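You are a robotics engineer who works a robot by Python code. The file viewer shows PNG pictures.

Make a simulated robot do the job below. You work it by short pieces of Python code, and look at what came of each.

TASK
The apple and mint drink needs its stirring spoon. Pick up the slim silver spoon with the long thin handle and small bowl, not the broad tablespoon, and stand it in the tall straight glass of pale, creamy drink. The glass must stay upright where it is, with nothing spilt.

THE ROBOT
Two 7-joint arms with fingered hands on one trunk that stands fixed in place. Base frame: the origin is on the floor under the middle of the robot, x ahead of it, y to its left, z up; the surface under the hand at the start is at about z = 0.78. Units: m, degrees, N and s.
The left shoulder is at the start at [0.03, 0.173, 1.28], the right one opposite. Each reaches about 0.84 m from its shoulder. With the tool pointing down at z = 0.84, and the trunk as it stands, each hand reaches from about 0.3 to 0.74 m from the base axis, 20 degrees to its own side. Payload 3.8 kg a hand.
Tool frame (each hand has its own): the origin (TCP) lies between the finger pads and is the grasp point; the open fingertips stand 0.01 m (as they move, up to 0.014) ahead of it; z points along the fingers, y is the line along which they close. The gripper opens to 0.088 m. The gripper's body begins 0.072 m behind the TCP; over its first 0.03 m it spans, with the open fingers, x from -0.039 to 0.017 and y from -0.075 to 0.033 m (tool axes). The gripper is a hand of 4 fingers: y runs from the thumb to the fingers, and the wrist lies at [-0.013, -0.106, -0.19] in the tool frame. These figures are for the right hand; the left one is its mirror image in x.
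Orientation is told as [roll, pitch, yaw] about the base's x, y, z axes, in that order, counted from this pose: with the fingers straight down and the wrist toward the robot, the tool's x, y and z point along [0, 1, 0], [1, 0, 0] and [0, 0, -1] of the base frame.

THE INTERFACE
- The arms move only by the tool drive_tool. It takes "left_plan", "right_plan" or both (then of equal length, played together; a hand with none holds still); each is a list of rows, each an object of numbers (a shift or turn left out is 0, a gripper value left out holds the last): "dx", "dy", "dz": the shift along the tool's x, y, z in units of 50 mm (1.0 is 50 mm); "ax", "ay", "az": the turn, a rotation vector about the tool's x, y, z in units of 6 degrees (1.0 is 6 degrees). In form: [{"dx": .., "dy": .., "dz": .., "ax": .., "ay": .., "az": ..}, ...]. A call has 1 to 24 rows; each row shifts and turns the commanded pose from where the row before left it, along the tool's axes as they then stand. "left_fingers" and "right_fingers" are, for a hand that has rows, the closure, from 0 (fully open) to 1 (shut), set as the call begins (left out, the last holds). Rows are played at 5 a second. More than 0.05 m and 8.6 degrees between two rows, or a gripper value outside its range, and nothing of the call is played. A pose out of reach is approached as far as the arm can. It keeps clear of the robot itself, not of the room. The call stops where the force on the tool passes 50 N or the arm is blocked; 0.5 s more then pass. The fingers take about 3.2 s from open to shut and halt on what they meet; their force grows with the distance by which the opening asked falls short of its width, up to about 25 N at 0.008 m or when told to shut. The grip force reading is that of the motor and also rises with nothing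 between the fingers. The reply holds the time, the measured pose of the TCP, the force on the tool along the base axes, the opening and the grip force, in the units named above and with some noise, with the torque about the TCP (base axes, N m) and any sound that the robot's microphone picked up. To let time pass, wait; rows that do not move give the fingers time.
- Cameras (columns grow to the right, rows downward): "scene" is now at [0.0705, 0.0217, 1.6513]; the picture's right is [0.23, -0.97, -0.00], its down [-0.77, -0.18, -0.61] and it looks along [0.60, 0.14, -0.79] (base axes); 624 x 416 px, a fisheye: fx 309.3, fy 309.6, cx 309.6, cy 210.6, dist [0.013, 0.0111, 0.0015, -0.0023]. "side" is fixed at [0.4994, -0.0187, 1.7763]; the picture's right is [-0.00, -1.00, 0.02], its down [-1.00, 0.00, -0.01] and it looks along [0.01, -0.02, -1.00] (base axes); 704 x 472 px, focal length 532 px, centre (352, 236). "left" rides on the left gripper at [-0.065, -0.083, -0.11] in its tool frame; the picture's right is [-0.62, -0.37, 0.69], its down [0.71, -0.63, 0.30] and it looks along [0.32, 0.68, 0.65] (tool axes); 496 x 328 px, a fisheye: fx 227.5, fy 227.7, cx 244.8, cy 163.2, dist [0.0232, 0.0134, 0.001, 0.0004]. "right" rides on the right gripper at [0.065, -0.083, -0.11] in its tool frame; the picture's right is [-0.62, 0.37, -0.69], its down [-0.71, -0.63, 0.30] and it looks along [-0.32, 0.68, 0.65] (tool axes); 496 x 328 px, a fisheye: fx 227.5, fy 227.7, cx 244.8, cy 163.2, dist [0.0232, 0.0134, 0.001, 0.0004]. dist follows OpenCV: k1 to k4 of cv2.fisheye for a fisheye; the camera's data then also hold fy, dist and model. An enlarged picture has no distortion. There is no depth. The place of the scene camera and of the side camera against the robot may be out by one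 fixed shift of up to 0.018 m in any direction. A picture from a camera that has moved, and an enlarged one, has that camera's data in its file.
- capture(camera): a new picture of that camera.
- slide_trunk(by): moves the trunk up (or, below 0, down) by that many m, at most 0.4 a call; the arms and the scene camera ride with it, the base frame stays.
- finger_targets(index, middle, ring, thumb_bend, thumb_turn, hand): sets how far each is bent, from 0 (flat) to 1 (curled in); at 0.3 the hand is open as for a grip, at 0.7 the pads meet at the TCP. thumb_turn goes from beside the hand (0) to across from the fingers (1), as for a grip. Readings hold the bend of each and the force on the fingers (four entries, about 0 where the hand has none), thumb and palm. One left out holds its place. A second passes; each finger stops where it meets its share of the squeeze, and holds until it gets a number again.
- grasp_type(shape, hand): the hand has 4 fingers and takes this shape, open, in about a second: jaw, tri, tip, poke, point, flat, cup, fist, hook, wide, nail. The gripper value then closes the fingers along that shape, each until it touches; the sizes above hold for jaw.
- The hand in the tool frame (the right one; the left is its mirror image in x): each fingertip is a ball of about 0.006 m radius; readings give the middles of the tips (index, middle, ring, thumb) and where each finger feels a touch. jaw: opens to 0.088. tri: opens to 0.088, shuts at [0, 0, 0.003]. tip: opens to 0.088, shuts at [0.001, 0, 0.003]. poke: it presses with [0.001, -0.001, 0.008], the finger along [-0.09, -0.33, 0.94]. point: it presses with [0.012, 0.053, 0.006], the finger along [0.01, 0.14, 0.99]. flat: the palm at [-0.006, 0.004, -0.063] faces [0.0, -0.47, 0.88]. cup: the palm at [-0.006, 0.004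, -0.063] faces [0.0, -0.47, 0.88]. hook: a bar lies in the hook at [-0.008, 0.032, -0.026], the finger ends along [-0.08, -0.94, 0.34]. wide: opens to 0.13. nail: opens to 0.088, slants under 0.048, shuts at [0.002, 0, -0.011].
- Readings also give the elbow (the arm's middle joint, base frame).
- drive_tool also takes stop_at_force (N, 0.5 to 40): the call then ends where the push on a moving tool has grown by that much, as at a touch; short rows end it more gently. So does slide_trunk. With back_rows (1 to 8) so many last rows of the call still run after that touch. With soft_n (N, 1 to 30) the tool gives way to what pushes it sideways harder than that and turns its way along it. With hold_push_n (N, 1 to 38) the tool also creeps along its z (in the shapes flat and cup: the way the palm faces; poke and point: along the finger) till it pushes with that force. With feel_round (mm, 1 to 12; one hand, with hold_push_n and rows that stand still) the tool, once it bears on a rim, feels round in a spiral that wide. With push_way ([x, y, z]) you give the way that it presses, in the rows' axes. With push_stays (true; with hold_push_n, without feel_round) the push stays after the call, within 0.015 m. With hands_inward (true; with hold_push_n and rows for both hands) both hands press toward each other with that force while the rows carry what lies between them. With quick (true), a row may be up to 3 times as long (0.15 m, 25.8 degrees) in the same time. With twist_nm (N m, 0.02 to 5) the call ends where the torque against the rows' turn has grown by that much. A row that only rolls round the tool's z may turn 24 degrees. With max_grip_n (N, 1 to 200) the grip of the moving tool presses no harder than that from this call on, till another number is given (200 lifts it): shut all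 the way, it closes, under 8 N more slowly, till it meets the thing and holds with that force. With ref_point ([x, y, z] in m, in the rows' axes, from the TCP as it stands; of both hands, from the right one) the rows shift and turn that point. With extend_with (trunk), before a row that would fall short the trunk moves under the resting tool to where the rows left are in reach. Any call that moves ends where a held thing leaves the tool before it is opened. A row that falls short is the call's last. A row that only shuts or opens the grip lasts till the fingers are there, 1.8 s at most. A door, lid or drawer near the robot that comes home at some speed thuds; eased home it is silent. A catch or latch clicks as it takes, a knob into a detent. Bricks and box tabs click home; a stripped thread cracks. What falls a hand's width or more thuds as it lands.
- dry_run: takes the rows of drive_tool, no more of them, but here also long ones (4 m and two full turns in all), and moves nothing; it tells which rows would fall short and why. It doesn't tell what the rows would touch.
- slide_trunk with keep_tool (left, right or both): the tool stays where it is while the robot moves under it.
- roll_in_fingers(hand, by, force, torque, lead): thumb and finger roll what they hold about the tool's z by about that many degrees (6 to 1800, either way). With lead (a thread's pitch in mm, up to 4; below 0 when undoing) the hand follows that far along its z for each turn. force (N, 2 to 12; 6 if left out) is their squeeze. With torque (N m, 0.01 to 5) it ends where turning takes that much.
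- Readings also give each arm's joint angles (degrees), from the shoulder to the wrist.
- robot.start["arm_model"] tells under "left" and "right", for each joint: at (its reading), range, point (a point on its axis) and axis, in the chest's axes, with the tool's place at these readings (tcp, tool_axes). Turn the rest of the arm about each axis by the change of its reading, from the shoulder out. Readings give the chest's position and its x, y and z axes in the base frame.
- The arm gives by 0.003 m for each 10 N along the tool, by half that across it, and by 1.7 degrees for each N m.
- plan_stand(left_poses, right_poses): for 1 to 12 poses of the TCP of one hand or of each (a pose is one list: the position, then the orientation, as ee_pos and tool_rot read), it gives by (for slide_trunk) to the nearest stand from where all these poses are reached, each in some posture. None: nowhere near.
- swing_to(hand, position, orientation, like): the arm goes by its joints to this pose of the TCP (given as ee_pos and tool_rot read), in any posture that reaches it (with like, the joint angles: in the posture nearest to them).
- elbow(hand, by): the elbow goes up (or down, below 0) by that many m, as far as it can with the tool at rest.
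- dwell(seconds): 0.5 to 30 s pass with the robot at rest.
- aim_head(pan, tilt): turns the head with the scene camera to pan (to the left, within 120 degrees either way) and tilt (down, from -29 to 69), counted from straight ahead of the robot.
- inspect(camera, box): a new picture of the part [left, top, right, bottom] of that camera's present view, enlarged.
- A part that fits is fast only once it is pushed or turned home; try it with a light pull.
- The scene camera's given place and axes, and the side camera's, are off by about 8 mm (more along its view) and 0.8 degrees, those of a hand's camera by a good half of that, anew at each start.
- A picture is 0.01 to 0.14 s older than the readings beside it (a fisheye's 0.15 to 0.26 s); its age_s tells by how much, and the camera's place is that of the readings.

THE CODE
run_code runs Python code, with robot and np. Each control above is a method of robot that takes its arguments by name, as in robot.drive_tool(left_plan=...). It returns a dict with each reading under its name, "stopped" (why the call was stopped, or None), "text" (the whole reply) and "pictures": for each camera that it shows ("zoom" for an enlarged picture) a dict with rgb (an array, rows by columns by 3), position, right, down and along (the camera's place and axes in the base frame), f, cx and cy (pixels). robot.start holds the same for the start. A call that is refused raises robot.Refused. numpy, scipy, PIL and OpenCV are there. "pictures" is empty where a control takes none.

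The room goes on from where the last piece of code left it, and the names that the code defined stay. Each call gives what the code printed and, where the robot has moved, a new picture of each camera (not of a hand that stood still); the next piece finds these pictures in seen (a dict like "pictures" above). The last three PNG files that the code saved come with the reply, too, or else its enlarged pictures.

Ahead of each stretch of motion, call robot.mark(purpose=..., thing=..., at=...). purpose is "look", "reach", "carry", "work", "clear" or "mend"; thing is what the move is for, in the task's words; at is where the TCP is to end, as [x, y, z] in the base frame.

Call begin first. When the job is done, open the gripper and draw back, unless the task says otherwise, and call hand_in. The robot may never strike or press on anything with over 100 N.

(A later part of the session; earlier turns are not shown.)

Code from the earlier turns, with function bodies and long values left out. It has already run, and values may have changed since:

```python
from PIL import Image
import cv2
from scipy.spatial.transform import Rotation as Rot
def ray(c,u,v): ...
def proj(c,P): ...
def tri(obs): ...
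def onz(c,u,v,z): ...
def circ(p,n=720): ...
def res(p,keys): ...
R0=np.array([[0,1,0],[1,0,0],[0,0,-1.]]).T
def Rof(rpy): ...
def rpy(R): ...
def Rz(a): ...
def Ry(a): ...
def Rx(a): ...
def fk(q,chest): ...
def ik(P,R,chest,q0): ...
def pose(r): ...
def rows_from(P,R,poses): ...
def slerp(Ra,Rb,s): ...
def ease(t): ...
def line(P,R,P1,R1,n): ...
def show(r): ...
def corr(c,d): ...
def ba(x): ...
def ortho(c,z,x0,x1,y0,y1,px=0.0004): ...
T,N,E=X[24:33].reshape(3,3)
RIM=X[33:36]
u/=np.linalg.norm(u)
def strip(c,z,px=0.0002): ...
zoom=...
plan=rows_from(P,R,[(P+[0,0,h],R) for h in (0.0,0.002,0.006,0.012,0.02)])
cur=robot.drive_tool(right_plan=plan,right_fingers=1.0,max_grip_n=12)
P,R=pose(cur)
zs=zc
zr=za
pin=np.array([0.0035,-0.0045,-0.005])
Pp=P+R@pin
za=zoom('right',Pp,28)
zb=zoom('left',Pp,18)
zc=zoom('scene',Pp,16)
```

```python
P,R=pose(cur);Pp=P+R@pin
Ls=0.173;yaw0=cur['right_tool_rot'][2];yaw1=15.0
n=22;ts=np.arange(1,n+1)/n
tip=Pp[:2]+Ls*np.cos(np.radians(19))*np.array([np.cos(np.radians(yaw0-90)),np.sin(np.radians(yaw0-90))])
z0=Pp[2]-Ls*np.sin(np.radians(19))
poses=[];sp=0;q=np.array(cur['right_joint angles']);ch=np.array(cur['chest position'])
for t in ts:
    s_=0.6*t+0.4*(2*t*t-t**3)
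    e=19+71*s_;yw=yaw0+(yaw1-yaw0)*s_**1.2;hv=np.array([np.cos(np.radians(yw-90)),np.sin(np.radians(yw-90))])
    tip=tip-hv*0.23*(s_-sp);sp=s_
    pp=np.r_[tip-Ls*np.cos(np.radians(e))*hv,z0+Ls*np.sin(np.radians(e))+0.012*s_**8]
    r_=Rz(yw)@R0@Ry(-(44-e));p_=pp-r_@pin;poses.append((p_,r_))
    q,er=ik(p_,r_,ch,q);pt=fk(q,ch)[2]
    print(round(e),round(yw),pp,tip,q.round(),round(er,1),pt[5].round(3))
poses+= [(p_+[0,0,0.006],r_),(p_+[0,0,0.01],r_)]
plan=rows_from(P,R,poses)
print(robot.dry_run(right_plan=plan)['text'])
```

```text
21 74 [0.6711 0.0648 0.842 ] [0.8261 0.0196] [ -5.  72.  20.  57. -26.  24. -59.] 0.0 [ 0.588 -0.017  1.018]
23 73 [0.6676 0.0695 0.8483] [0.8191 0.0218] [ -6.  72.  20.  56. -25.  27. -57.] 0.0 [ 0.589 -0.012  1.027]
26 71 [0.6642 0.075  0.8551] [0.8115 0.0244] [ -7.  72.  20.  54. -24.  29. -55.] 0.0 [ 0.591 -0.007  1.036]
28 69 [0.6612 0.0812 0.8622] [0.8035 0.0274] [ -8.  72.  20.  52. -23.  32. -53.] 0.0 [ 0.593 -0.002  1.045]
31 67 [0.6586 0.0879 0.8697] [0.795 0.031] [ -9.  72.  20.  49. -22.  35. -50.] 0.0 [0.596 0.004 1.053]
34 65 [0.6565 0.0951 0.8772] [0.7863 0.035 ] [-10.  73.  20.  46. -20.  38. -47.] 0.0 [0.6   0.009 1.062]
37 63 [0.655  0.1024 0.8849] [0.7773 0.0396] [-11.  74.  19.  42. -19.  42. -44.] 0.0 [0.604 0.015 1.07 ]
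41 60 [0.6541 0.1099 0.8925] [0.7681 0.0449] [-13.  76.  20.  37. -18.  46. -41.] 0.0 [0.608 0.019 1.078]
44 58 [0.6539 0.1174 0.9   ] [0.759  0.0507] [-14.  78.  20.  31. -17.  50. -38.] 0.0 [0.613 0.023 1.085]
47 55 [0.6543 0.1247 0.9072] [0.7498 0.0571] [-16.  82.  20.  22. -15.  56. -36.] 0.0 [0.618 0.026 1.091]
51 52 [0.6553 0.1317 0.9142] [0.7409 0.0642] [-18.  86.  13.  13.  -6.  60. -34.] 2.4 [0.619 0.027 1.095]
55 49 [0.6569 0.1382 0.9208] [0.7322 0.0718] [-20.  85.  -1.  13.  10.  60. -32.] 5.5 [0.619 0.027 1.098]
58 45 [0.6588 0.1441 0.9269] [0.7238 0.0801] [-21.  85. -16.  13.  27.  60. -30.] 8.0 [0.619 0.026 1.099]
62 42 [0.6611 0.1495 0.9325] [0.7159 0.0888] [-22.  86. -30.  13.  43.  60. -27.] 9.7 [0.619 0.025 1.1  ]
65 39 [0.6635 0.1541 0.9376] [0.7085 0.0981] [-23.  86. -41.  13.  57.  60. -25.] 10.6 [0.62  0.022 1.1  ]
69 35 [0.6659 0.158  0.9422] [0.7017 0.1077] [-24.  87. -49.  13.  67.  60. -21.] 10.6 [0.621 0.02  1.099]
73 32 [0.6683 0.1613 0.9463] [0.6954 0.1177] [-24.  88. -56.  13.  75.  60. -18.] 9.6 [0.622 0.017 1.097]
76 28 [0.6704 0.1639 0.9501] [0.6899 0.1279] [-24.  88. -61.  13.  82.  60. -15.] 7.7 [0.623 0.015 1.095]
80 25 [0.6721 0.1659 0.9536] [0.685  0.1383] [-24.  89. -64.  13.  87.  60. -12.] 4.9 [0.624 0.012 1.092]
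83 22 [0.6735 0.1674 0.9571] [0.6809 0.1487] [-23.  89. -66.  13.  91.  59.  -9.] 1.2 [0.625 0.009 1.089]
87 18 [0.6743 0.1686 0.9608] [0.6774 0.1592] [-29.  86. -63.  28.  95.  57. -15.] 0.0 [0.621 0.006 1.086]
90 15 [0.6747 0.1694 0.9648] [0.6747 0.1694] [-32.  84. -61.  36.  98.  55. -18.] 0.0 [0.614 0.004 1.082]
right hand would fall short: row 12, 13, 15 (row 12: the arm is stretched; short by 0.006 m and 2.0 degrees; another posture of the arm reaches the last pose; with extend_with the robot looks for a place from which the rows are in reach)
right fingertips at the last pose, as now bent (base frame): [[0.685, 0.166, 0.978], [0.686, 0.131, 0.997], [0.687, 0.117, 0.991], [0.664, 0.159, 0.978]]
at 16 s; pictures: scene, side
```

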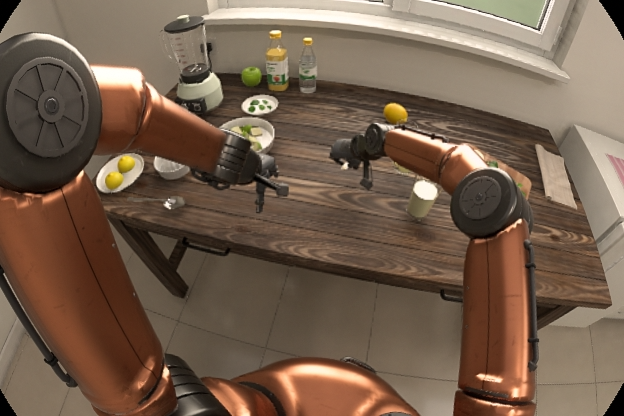

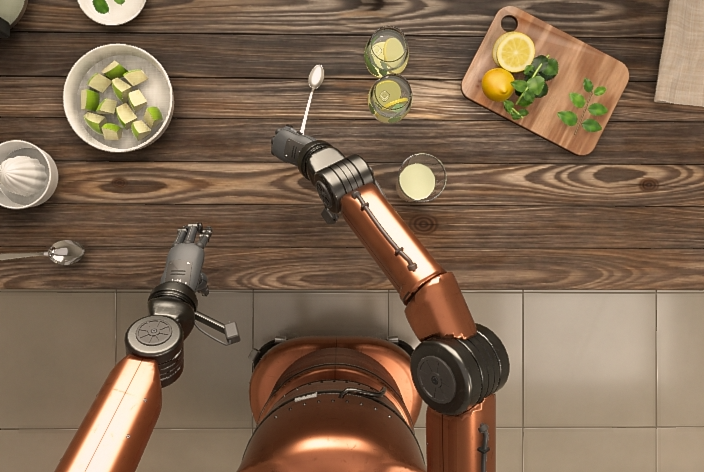

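```python
yaw1=25.0
poses=[];q=np.array(cur['right_joint angles'])
for t in ts:
    s_=0.6*t+0.4*(2*t*t-t**3)
    e=19+71*s_;yw=yaw0+(yaw1-yaw0)*s_**1.7;hv=np.array([np.cos(np.radians(yw-90)),np.sin(np.radians(yw-90))])
    k=np.sin(s_*np.pi/2)
    pp=np.r_[Pp[:2]+(np.array([0.61,0.08])-Pp[:2])*k,z0+Ls*np.sin(np.radians(e))+0.012*s_**8]
    r_=Rz(yw)@R0@Ry(-(44-e));p_=pp-r_@pin;poses.append((p_,r_))
    q,er=ik(p_,r_,ch,q);pt=fk(q,ch)[2]
    print(round(e),round(yw),pp,pp[:2]+Ls*np.cos(np.radians(e))*hv,q.round(),round(er,1),pt[5].round(3),(p_+r_@[0.065,-0.083,-0.11]).round(3))
poses+= [(p_+[0,0,0.006],r_),(p_+[0,0,0.01],r_)]
plan=rows_from(P,R,poses)
print(robot.dry_run(right_plan=plan)['text'])
```

```text
21 74 [0.6719 0.062  0.842 ] [0.8274 0.0188] [ -4.  72.  21.  56. -26.  25. -61.] 0.0 [ 0.59  -0.02   1.018] [0.557 0.012 0.915]
23 74 [0.6686 0.063  0.8483] [0.8215 0.0196] [ -4.  72.  22.  55. -25.  28. -61.] 0.0 [ 0.593 -0.021  1.027] [0.556 0.013 0.925]
26 74 [0.6651 0.064  0.8551] [0.8146 0.0202] [ -4.  72.  23.  54. -24.  31. -60.] 0.0 [ 0.596 -0.021  1.036] [0.555 0.014 0.936]
28 73 [0.6614 0.0651 0.8622] [0.8068 0.0206] [ -4.  72.  24.  52. -23.  35. -59.] 0.0 [ 0.599 -0.022  1.045] [0.555 0.016 0.947]
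31 72 [0.6574 0.0662 0.8697] [0.7981 0.0207] [ -5.  72.  24.  50. -21.  38. -58.] 0.0 [ 0.602 -0.023  1.053] [0.554 0.017 0.959]
34 71 [0.6533 0.0674 0.8772] [0.7885 0.0208] [ -5.  72.  24.  48. -20.  41. -56.] 0.0 [ 0.606 -0.023  1.062] [0.554 0.019 0.97 ]
37 70 [0.6492 0.0686 0.8849] [0.778  0.0207] [ -5.  72.  25.  46. -19.  45. -54.] 0.0 [ 0.609 -0.025  1.07 ] [0.553 0.021 0.982]
41 68 [0.645  0.0698 0.8925] [0.7667 0.0207] [ -6.  72.  25.  44. -18.  48. -52.] 0.0 [ 0.612 -0.026  1.078] [0.553 0.022 0.994]
44 66 [0.6408 0.0711 0.9   ] [0.7547 0.0208] [ -6.  72.  25.  43. -16.  50. -50.] 0.0 [ 0.615 -0.028  1.085] [0.553 0.024 1.005]
47 64 [0.6367 0.0722 0.9072] [0.742  0.0212] [ -6.  72.  25.  41. -15.  53. -47.] 0.0 [ 0.617 -0.031  1.091] [0.553 0.026 1.016]
51 62 [0.6327 0.0734 0.9142] [0.7288 0.022 ] [ -6.  72.  25.  40. -14.  55. -44.] 0.0 [ 0.619 -0.034  1.096] [0.553 0.027 1.026]
55 59 [0.629  0.0745 0.9208] [0.7153 0.0233] [ -6.  72.  26.  40. -12.  56. -41.] 0.0 [ 0.62  -0.038  1.1  ] [0.553 0.028 1.035]
58 57 [0.6254 0.0755 0.9269] [0.7016 0.0252] [ -5.  72.  26.  40. -11.  57. -38.] 0.0 [ 0.62  -0.043  1.102] [0.554 0.029 1.044]
62 54 [0.6222 0.0764 0.9325] [0.6881 0.028 ] [ -5.  71.  26.  41.  -9.  57. -34.] 0.0 [ 0.62  -0.048  1.104] [0.554 0.029 1.051]
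65 50 [0.6193 0.0773 0.9376] [0.6748 0.0316] [ -4.  70.  27.  43.  -7.  56. -31.] 0.0 [ 0.618 -0.053  1.104] [0.555 0.029 1.058]
69 47 [0.6168 0.078  0.9422] [0.6621 0.0361] [ -3.  69.  27.  45.  -6.  54. -28.] 0.0 [ 0.616 -0.06   1.103] [0.555 0.028 1.063]
73 44 [0.6147 0.0786 0.9463] [0.6502 0.0415] [ -1.  67.  27.  48.  -4.  52. -25.] 0.0 [ 0.613 -0.066  1.101] [0.556 0.027 1.068]
76 40 [0.6129 0.0791 0.9501] [0.6393 0.0479] [  0.  66.  28.  52.  -2.  49. -22.] 0.0 [ 0.608 -0.072  1.098] [0.556 0.025 1.072]
80 36 [0.6116 0.0795 0.9536] [0.6297 0.055 ] [  2.  65.  29.  56.   0.  46. -19.] 0.0 [ 0.602 -0.078  1.094] [0.555 0.024 1.075]
83 33 [0.6107 0.0798 0.9571] [0.6215 0.0629] [  3.  63.  29.  59.   3.  42. -17.] 0.0 [ 0.595 -0.084  1.09 ] [0.555 0.021 1.077]
87 29 [0.6102 0.08   0.9608] [0.6149 0.0713] [  5.  62.  30.  63.   5.  38. -15.] 0.0 [ 0.587 -0.089  1.086] [0.554 0.019 1.08 ]
90 25 [0.61   0.08   0.9648] [0.61 0.08] [  7.  61.  32.  67.   7.  33. -13.] 0.0 [ 0.579 -0.093  1.082] [0.553 0.017 1.082]
every row is in reach
right fingertips at the last pose, as now bent (base frame): [[0.62, 0.078, 0.978], [0.627, 0.044, 0.997], [0.631, 0.03, 0.991], [0.601, 0.068, 0.978]]
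at 16 s; pictures: scene, side
```

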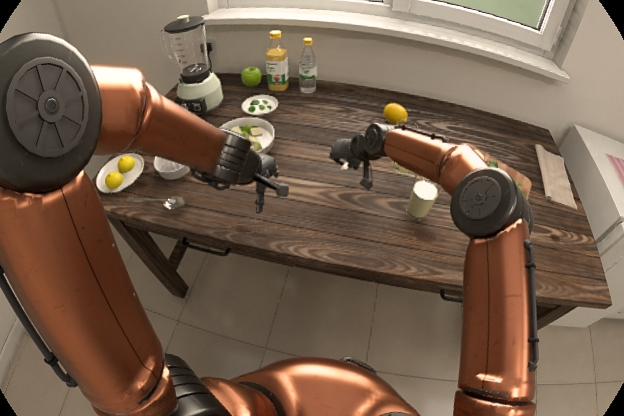

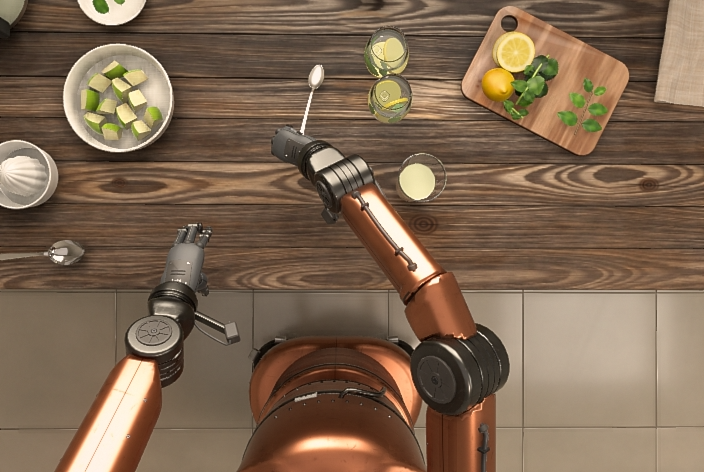

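```python
robot.mark(purpose='carry',thing='slim silver spoon',at=[float(RIM[0]),float(RIM[1]),0.96])
cur=robot.drive_tool(right_plan=plan);show(cur)
P,R=pose(cur);Pp=P+R@pin
za=zoom('right',Pp-[0,0,0.03],70);zb=zoom('left',Pp-[0,0,0.08],90);zc=zoom('scene',Pp-[0,0,0.08],45)
```

```text
stopped stopped in row 24 (right hand): the held thing left the tool; the commanded pose is now the measured one clock 21.4
  right_ee_pos [0.6123, 0.0818, 0.9689]
  right_tool_rot [45.8, -0.1, 25.1]
  right_contact_force [-0.6, -0.2, 0.3]
  right_wrist_torque [0.0, -0.02, -0.01]
  right_gripper_width 0.0001
  right_gripper_force 0.1
  right_shape nail
  right_bend [0.76, 0.95, 0.97, 0.5, 1.0]
  right_finger forces [0.0, 0.0, 0.0, 0.0, 0.0, 0.0]
  right_fingertips [[0.004, 0.0021, -0.011], [-0.0072, -0.0043, -0.0414], [-0.0207, -0.0061, -0.0489], [0.002, -0.0101, -0.012]]
  right_joint angles [6.7, 59.3, 31.1, 67.5, 7.6, 34.0, -13.1]
  right_elbow [0.322, -0.2356, 1.1655]
  chest position [0.0008, -0.0001, 1.0406]
at 22 s; pictures: scene, right, side, 088_zoom.png, 090_zoom.png, 092_zoom.png
```

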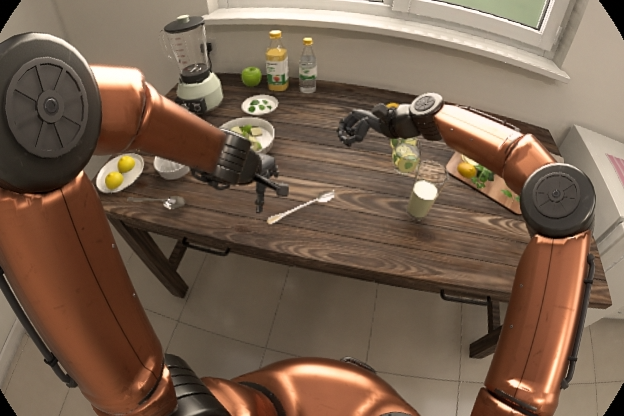

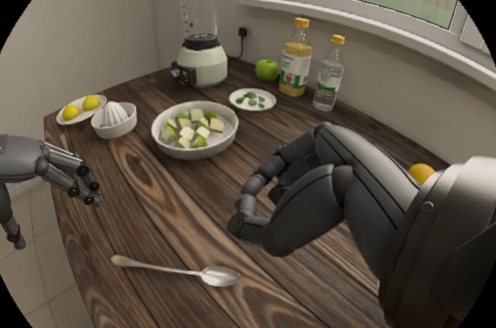

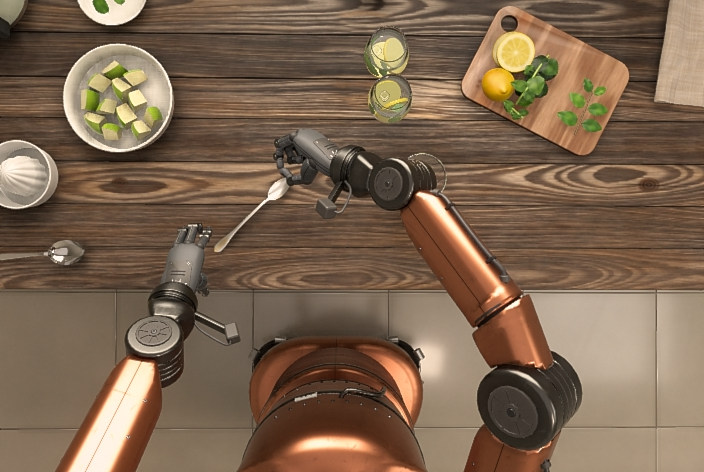

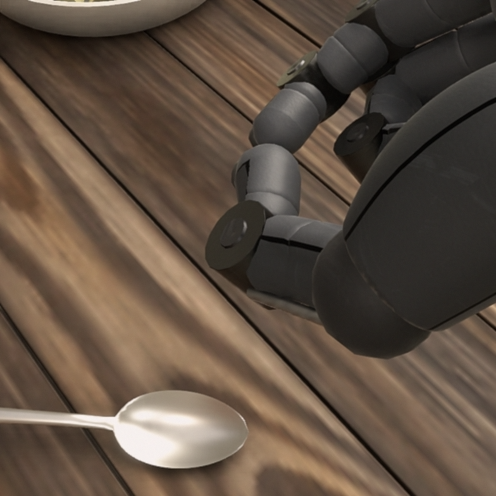

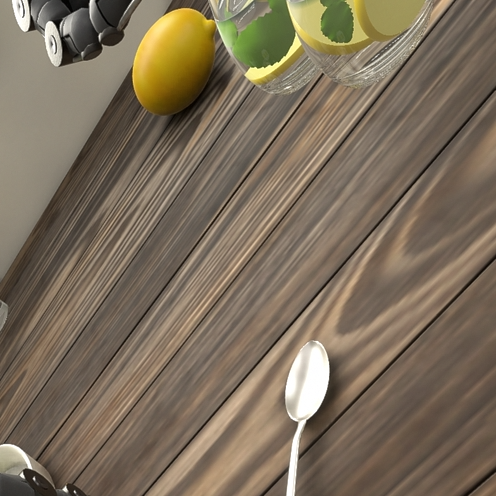

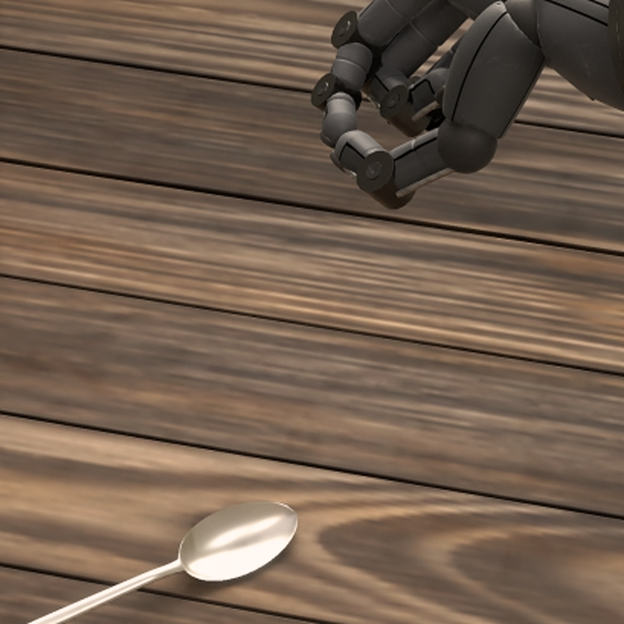

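```python
M=np.array([0.55,0.152,0.785])
n1=zoom('side',M,48);n2=zoom('scene',M,42);n3=zoom('right',M,75);n4=zoom('left',M,72)
def sq(im): return np.array(Image.fromarray(im).resize((int(im.shape[1]*624/im.shape[0]),624)))
Image.fromarray(n1['rgb']).save('n1.png');Image.fromarray(n2['rgb']).save('n2.png')
print(n3['rgb'].shape,n4['rgb'].shape)
pad=lambda im: np.pad(im,((0,496-im.shape[0]),(0,0),(0,0)))
Image.fromarray(np.hstack([pad(n3['rgb']),pad(n4['rgb'])])).save('n34.png')
```

```text
(496, 496, 3) (496, 496, 3)
at 22 s; pictures: n1.png, n2.png, n34.png
```

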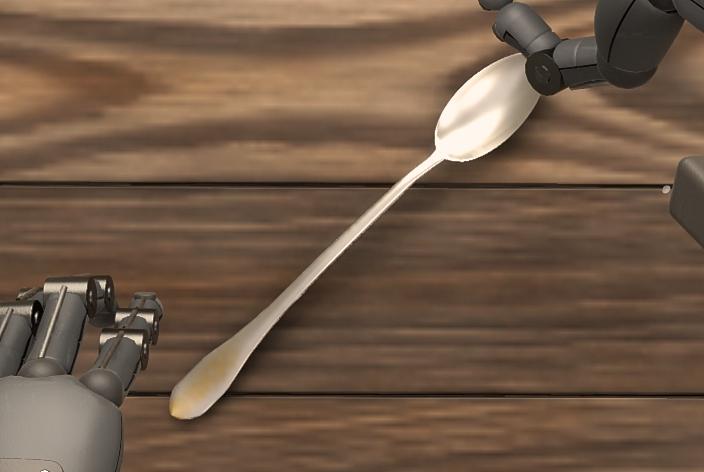

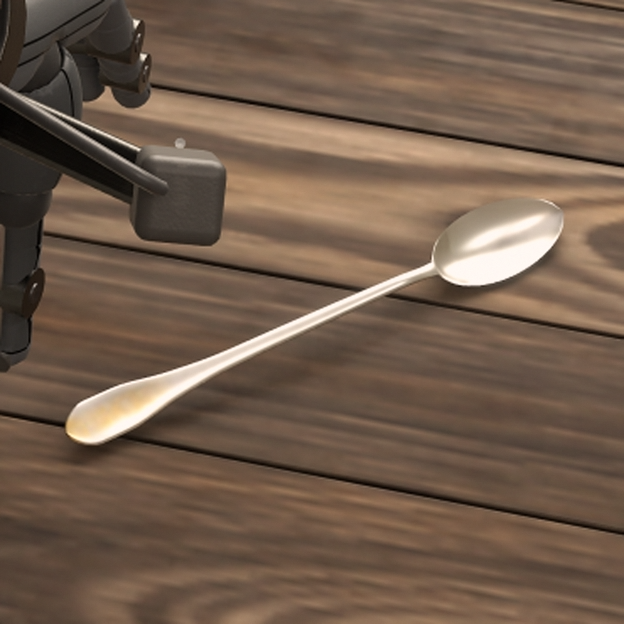

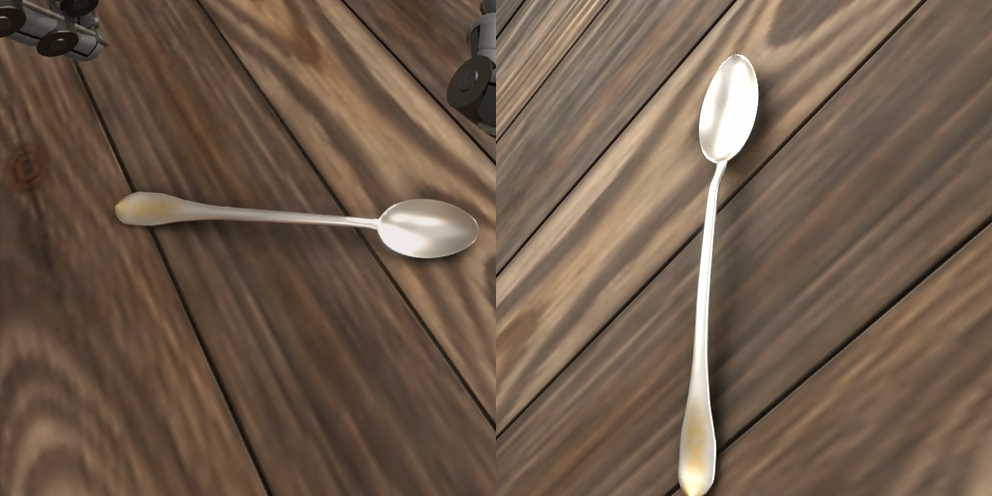

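```python
T2,e1=tri([(n2,559,207),(n3,478,230),(n4,736-496,54)])
N2,e2=tri([(n1,440,154),(n2,435,268),(n3,379,224),(n4,722-496,162)])
E2,e3=tri([(n1,172,415),(n2,70,438),(n3,115,208),(n4,693-496,497)])
print(T2,e1,N2,e2,E2,e3)
E_old=E.copy();E=E2;u=N2-E2;u[2]=0;u/=np.linalg.norm(u);w=np.array([-u[1],u[0],0]);hd=np.degrees(np.arctan2(u[1],u[0]));print(hd)
Image.fromarray(np.vstack([strip(v,0.7785) for v in (n1,n2,n3,n4)])).save('strip.png')
def lpose(r): return np.array(r['left_ee_pos']),Rof(r['left_tool_rot'])
PL,RL=lpose(cur);WL=PL+np.array(cur['left_fingertips'])@RL.T
def marks(c,pts,rad=0.006):
    im=c['rgb'].copy()
    for p in pts:
        d=p-c['position'];d/=np.linalg.norm(d);a_=np.cross(d,[0,0.3,1]);a_/=np.linalg.norm(a_);b_=np.cross(d,a_)
        an=np.linspace(0,2*np.pi,30);uv=proj(c,p+rad*(np.cos(an)[:,None]*a_+np.sin(an)[:,None]*b_))
        cv2.polylines(im,[uv.round().astype(np.int32)],True,(255,0,0),1)
    return im
k1=zoom('left',WL[0],40);k2=zoom('left',WL[3],40);k3=zoom('right',WL[1],40)
Image.fromarray(np.hstack([pad(marks(k,WL)) for k in (k1,k2,k3)])).save('tips.png')
k4=zoom('scene',RIM-[0,0,0.075],36)
im=k4['rgb'].copy()
for z_,r_ in ((RIM[2],0.038),(0.7785,0.027),(0.7885,0.026),(0.865,0.031)):
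    cv2.polylines(im,[proj(k4,circ([RIM[0],RIM[1],z_,r_],60)).round().astype(np.int32)],True,(255,0,0),1)
Image.fromarray(np.hstack([k4['rgb'],im])).save('glass.png')
```

```text
[0.6128 0.0797 0.791 ] [0.0011, 0.0009, 0.0003] [0.5792 0.1186 0.7867] [0.0024, 0.002, 0.002, 0.0002] [0.4803 0.2205 0.7852] [0.0027, 0.0005, 0.0017, 0.0019]
-45.85142404119877
cam s,t,z 0.18746279033830215 -0.15096960240939722 0.9929218706817771
cam s,t,z -0.14130734741343143 -0.42648531275960483 0.616903766303796
cam s,t,z 0.19225032404773085 -0.0991175811477078 0.30714074633336064
cam s,t,z -0.0021038852569520753 -0.12419457275029483 0.23927490530588735
at 22 s; pictures: strip.png, tips.png, glass.png
```

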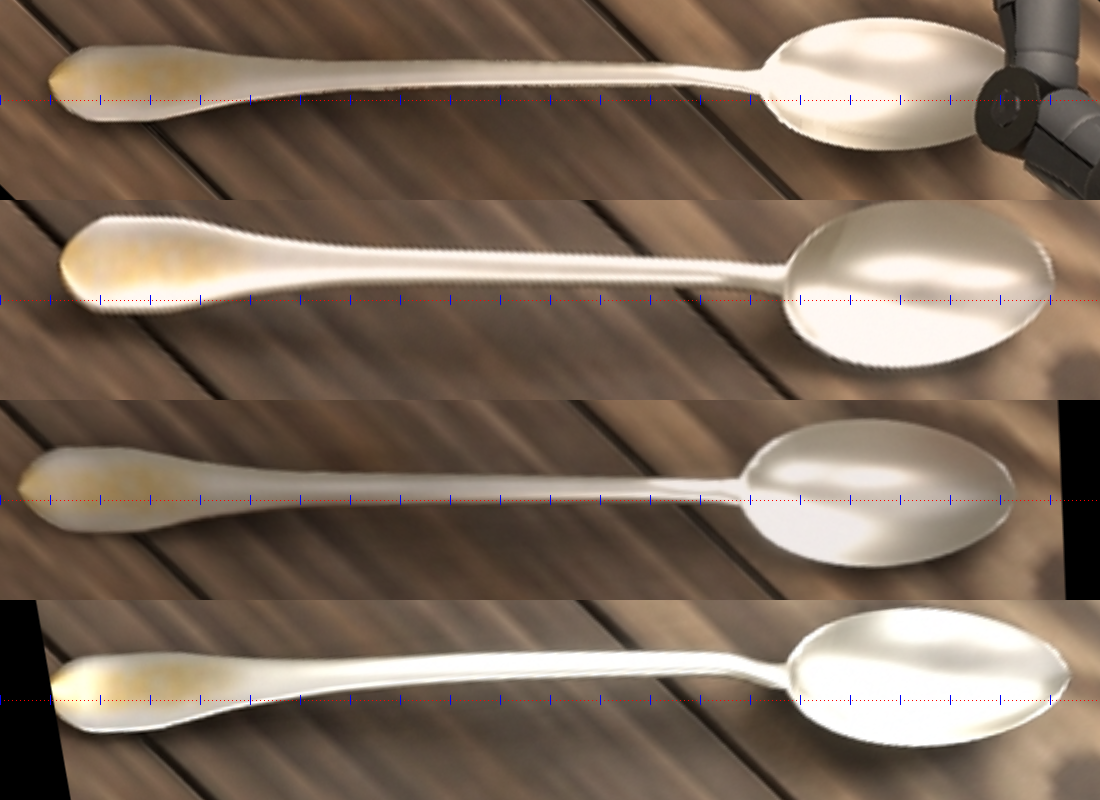

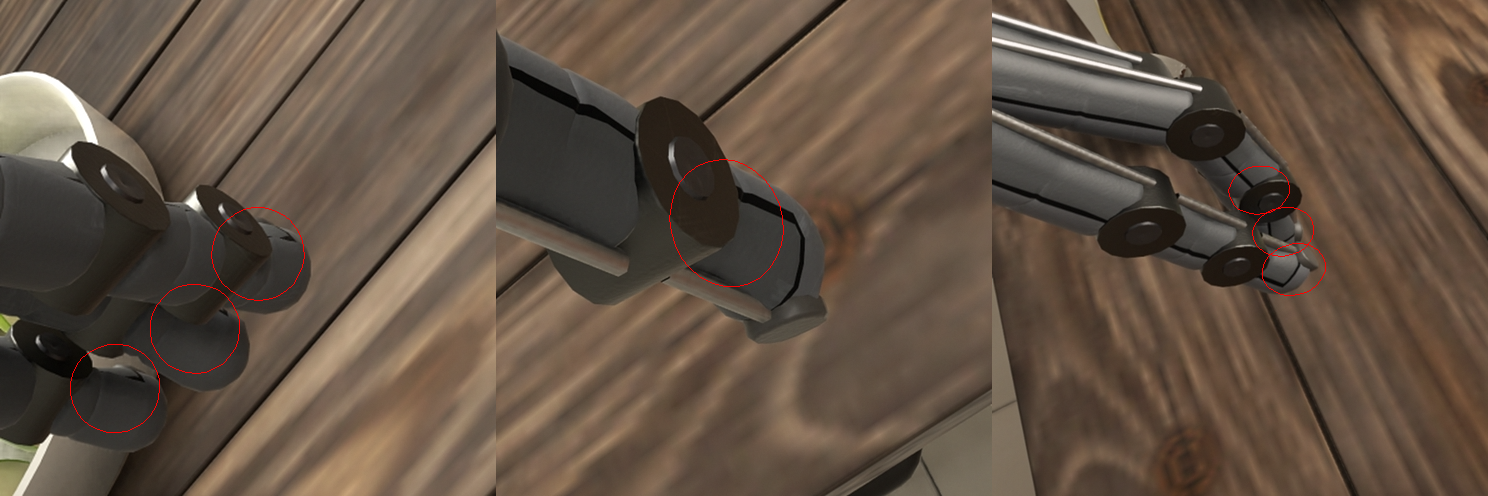

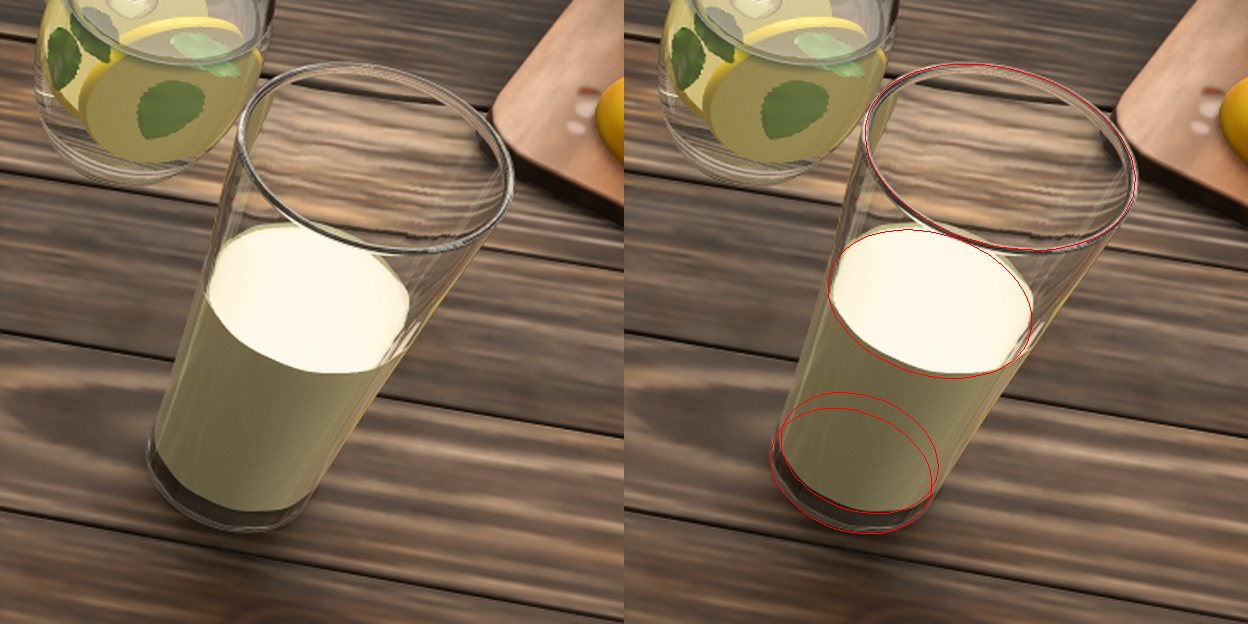

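```python
import time
time.sleep(2.0)
n1=zoom('side',M,48);n2=zoom('scene',M,42);n3=zoom('right',M,75);n4=zoom('left',M+[-0.008,0.008,0],76);n2b=zoom('scene',M,42)
Image.fromarray(np.vstack([strip(v,0.7785) for v in (n1,n2,n3,n4,n2b)])).save('strip.png')
Image.fromarray(np.hstack([np.pad(n1['rgb'],((0,152),(0,0),(0,0))),n2['rgb']])).save('n12.png')
Image.fromarray(np.hstack([pad(n3['rgb']),pad(n4['rgb'])])).save('n34.png')
```

```text
cam s,t,z 0.18746279033830215 -0.15096960240939722 0.9929218706817771
cam s,t,z -0.14130734741343143 -0.42648531275960483 0.616903766303796
cam s,t,z 0.19225032404773085 -0.0991175811477078 0.30714074633336064
cam s,t,z -0.0021038852569520753 -0.12419457275029483 0.23927490530588735
cam s,t,z -0.14130734741343143 -0.42648531275960483 0.616903766303796
at 22 s; pictures: strip.png, n12.png, n34.png
```

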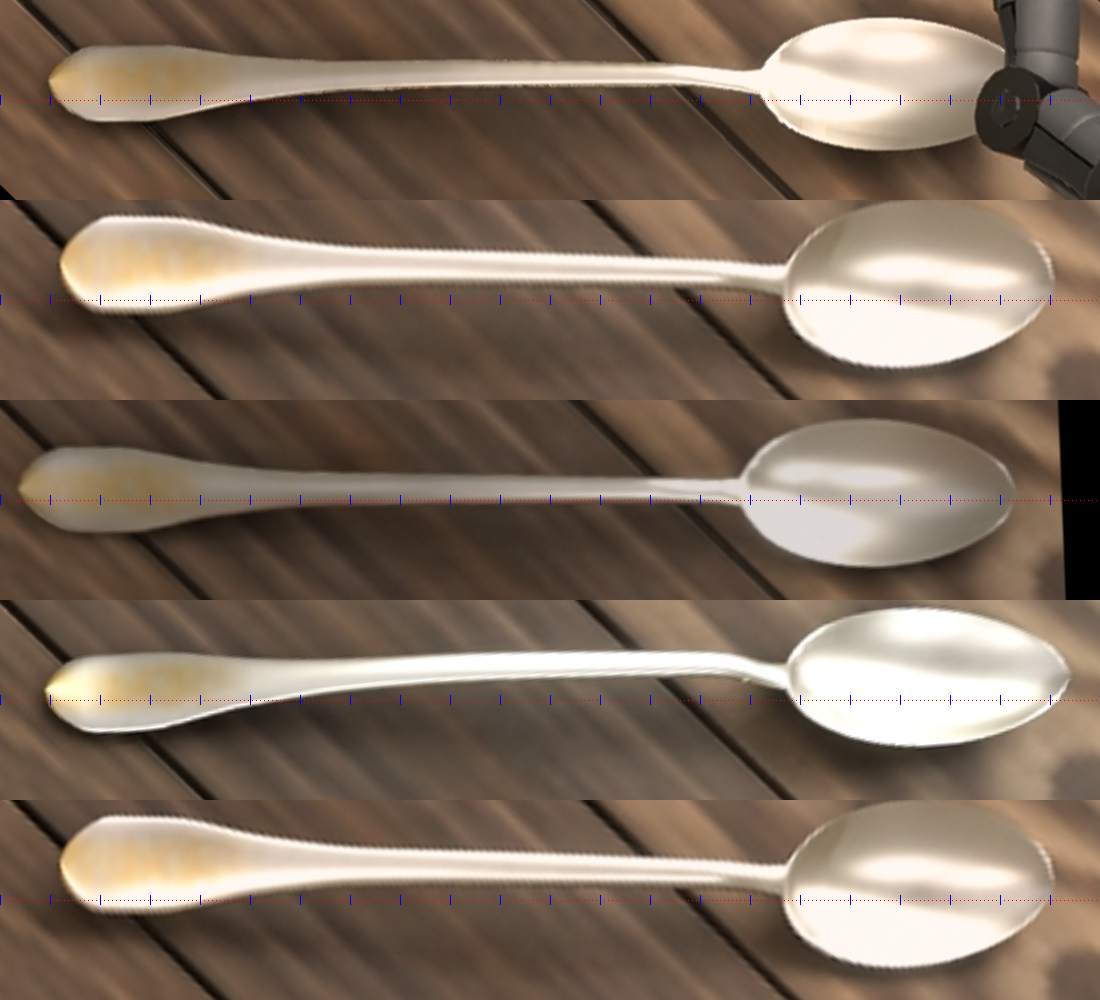

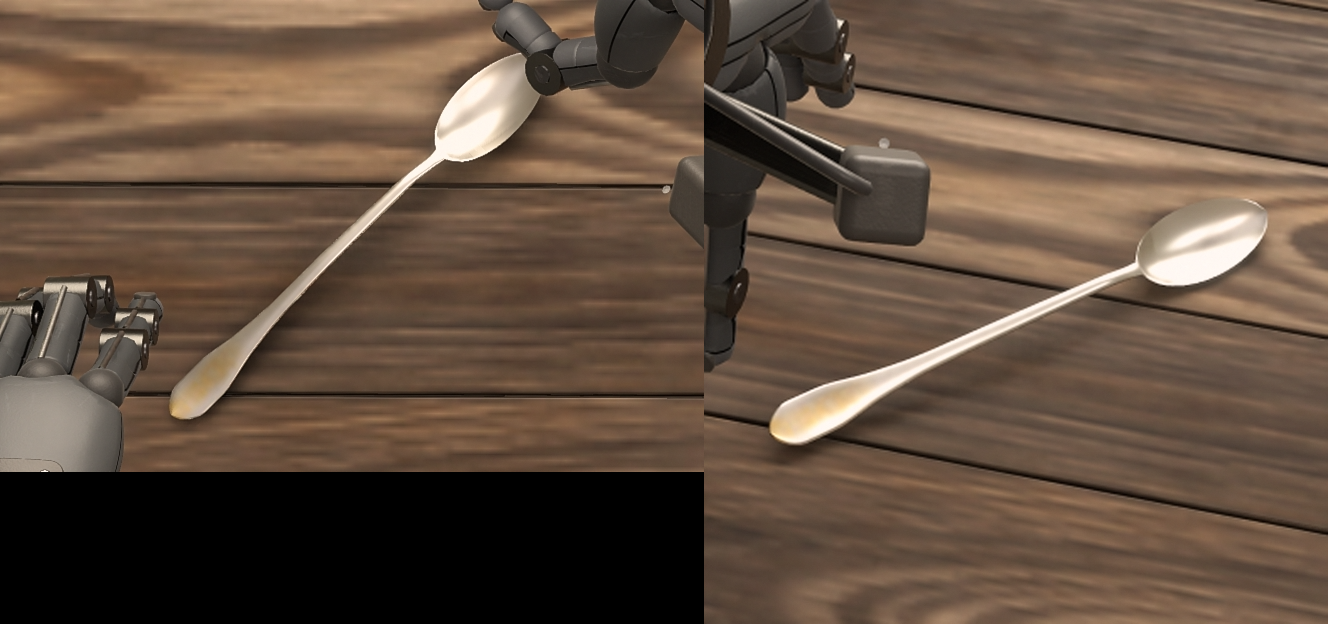

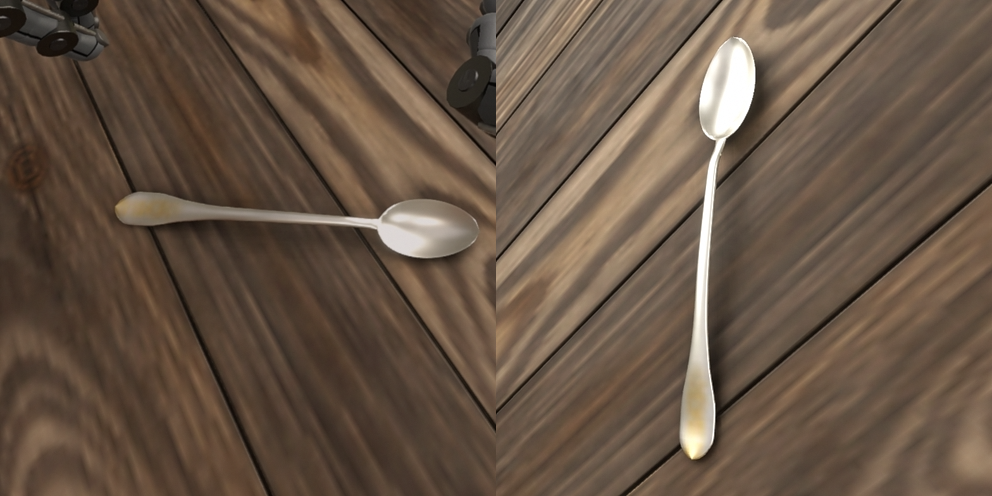

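```python
AM=robot.start['arm_model']['left'];lo,hi=np.array(AM['range']).T
TILT=15
RgL=Rz(hd+90)@R0@Ry(-TILT)
Gc=E+0.047*u;Gc[2]=0.787
q=np.array(cur['left_joint angles']);ch=np.array(cur['chest position'])
for p_,r_ in line(PL,RL,Gc,RgL,8):
    q,er=ik(p_,r_,ch,q);pt=fk(q,ch)[2];print(q.round(),round(er,1),pt[3].round(3),pt[5].round(3))
qg=q.copy()
def Rplace(psi,down): return Rz(psi-90)@R0@Ry(90-down)
for psi in (-30,-10,10,30,60):
    Rp=Rplace(psi,TILT);print('psi',psi,'z',Rp[:,2],'x',Rp[:,0],'angle',np.degrees(Rot.from_matrix(RgL.T@Rp).magnitude()))
    q=qg.copy();top=RIM+[0,0,0.19]
    path=line(Gc,RgL,Gc+[0,-0.03,0.15],RgL,2)+line(Gc+[0,-0.03,0.15],RgL,top,Rp,8)+line(top,Rp,RIM+[0,0,0.015],Rp,2)
    for i,(p_,r_) in enumerate(path):
        q,er=ik(p_,r_,ch,q);pt=fk(q,ch)[2]
        if i in(1,5,9,11):print('  ',q.round(),round(er,1),pt[3].round(3),pt[5].round(3))
```

```text
[-16.  20. -21. 127.  61. -10. -68.] 0.0 [0.171 0.248 1.323] [0.366 0.212 1.099]
[ -9.  23. -14. 127.  54. -15. -56.] 0.0 [0.186 0.255 1.314] [0.368 0.205 1.081]
[ -5.  26.  -9. 127.  50. -21. -46.] 0.0 [0.204 0.258 1.302] [0.371 0.197 1.06 ]
[ -3.  30.  -6. 126.  48. -26. -36.] 0.0 [0.224 0.258 1.287] [0.376 0.188 1.038]
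[ -1.  35.  -4. 125.  48. -31. -29.] 0.0 [0.244 0.256 1.271] [0.38  0.179 1.016]
[  0.  39.  -2. 123.  49. -35. -22.] 0.0 [0.261 0.253 1.255] [0.386 0.17  0.996]
[  1.  42.  -1. 121.  50. -38. -17.] 0.0 [0.274 0.25  1.241] [0.391 0.162 0.979]
[  1.  45.  -1. 120.  51. -40. -14.] 0.0 [0.283 0.248 1.23 ] [0.394 0.157 0.967]
psi -30 z [ 0.8365 -0.483  -0.2588] x [ 0.2241 -0.1294  0.9659] angle 168.80928375790504
   [ -7.  25.   5. 119.  88. -40. -48.] 0.0 [0.198 0.247 1.309] [0.394 0.127 1.117]
   [-15.  30.   7. 125.  14. -53. -53.] 0.0 [0.214 0.212 1.306] [0.356 0.057 1.092]
   [-20.  40.   1.  84. -97. -37. -17.] 0.0 [0.251 0.174 1.279] [0.499 0.037 1.181]
   [-12.  57.   2.  90. -76. -42. -51.] 0.0 [0.312 0.165 1.202] [0.499 0.037 1.006]
psi -10 z [ 0.9513 -0.1677 -0.2588] x [ 0.2549 -0.0449  0.9659] angle 154.85956972891526
   [ -7.  25.   5. 119.  88. -40. -48.] 0.0 [0.198 0.247 1.309] [0.394 0.127 1.117]
   [-23.  31.   5. 121.  37. -53. -66.] 0.0 [0.21  0.186 1.311] [0.357 0.017 1.112]
   [-14.  38.  19.  95. -27. -14. -85.] 0.0 [0.245 0.191 1.283] [ 0.443 -0.009  1.181]
   [-12.  55.  13. 100. -28. -37. -93.] 0.0 [0.308 0.166 1.208] [ 0.443 -0.009  1.006]
psi 10 z [ 0.9513  0.1677 -0.2588] x [0.2549 0.0449 0.9659] angle 141.32199906832818
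   [ -7.  25.   5. 119.  88. -40. -48.] 0.0 [0.198 0.247 1.309] [0.394 0.127 1.117]
   [-28.  34.   5. 114.  58. -56. -78.] 0.0 [0.213 0.163 1.309] [ 0.367 -0.021  1.129]
   [ -38.   39.   -2.   95.   30.  -26. -121.] 0.0 [0.213 0.121 1.304] [ 0.407 -0.072  1.181]
   [ -27.   57.    3.  101.   10.  -48. -107.] 0.0 [0.287 0.096 1.224] [ 0.407 -0.072  1.006]
psi 30 z [ 0.8365  0.483  -0.2588] x [0.2241 0.1294 0.9659] angle 128.4783297223518
   [ -7.  25.   5. 119.  88. -40. -48.] 0.0 [0.198 0.247 1.309] [0.394 0.127 1.117]
   [-31.  38.   6. 105.  74. -62. -89.] 0.0 [0.222 0.143 1.301] [ 0.384 -0.055  1.145]
   [ -42.   46.    2.   86.   62.  -46. -145.] 0.0 [0.221 0.078 1.286] [ 0.394 -0.143  1.181]
   [ -37.   63.    2.   92.   41.  -57. -119.] 0.0 [0.273 0.04  1.21 ] [ 0.394 -0.143  1.006]
psi 60 z [ 0.483   0.8365 -0.2588] x [0.1294 0.2241 0.9659] angle 111.31087892478978
   [ -7.  25.   5. 119.  88. -40. -48.] 0.0 [0.198 0.247 1.309] [0.394 0.127 1.117]
   [-32.  45.   8.  90.  91. -74. -99.] 0.0 [0.242 0.116 1.28 ] [ 0.421 -0.096  1.164]
   [ -47.   67.    5.   51.   82.  -75. -162.] 0.0 [ 0.241 -0.009  1.206] [ 0.421 -0.248  1.181]
   [ -44.   80.    1.   59.   76.  -74. -140.] 0.0 [ 0.263 -0.03   1.139] [ 0.421 -0.248  1.006]
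at 22 s; pictures: none, as the robot has not moved
```

```python
def showL(r):
    print('stopped',r['stopped'],'clock',r['clock'])
    for k in r:
        if k.startswith('left_') or k.startswith('chest p') or 'sound' in k: print(' ',k,r[k])
P,R=pose(cur);PL,RL=lpose(cur)
Pr=np.array([0.48,-0.34,1.05]);Rr=Rof([35,0,25])
n=14
rp=[(p_+[0,0,0.04*np.sin(np.pi*(i+1)/n)],r_) for i,(p_,r_) in enumerate(line(P,R,Pr,Rr,n))]
Ph=Gc+np.array([0,0,0.035])
lp=line(PL,RL,Ph,RgL,n)
d=robot.dry_run(left_plan=rows_from(PL,RL,lp),right_plan=rows_from(P,R,rp));print(d['text'])
if d['text'].startswith('every row'):
    robot.mark(purpose='mend',thing='slim silver spoon',at=[float(x) for x in Gc])
    r=robot.grasp_type(shape='tri',hand='left')
    cur=robot.drive_tool(left_plan=rows_from(PL,RL,lp),right_plan=rows_from(P,R,rp),left_fingers=0.72,right_fingers=0.0);showL(cur)
    PL,RL=lpose(cur);WL2=PL+np.array(cur['left_fingertips'])@RL.T
    m1=zoom('side',M,48);m2=zoom('scene',M+[-0.02,0.02,0],50);m3=zoom('right',M+[-0.02,0.02,0],35);m4=zoom('left',Gc+[0,0,0.015],70)
    Image.fromarray(np.vstack([strip(v,0.7785) for v in (m1,m2,m3,m4)])).save('strip.png')
    Image.fromarray(np.hstack([pad(marks(m3,WL2)),pad(marks(m4,WL2))])).save('m34.png')
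    Image.fromarray(marks(m2,WL2)).save('m2.png')
```

```text
every row is in reach
left fingertips at the last pose, as now bent (base frame): [[0.55, 0.218, 0.822], [0.542, 0.228, 0.817], [0.532, 0.238, 0.817], [0.476, 0.152, 0.821]]
right fingertips at the last pose, as now bent (base frame): [[0.483, -0.343, 1.058], [0.488, -0.369, 1.077], [0.492, -0.384, 1.075], [0.474, -0.349, 1.058]]
stopped None clock 25.9
  left_ee_pos [0.5108, 0.1871, 0.8206]
  left_tool_rot [-15.0, -0.3, 44.3]
  left_contact_force [0.2, 0.0, -0.1]
  left_wrist_torque [0.02, -0.01, -0.03]
  left_gripper_width 0.0245
  left_gripper_force 0.1
  left_shape tri
  left_bend [0.59, 0.59, 0.95, 0.59, 1.0]
  left_finger forces [0.0, 0.1, 0.0, 0.0, 0.1, 0.0]
  left_fingertips [[-0.0079, 0.0184, 0.003], [0.0069, 0.0178, 0.0029], [0.0207, -0.0054, -0.0464], [-0.0001, -0.0187, 0.0033]]
  left_joint angles [-3.8, 39.2, -4.0, 121.8, 56.8, -36.6, -18.3]
  left_elbow [0.2602, 0.239, 1.2577]
  chest position [0.0008, -0.0001, 1.0406]
cam s,t,z 0.18746279033830215 -0.15096960240939722 0.9929218706817771
cam s,t,z -0.14137699955156857 -0.4265570663633675 0.617003656710168
cam s,t,z 0.3811563467040785 -0.4773557382599097 0.39250016278804
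cam s,t,z 0.08611418772367771 -0.08133311158194369 0.15305259333891852
at 26 s; pictures: scene, right, left, side, strip.png, m34.png, m2.png
```

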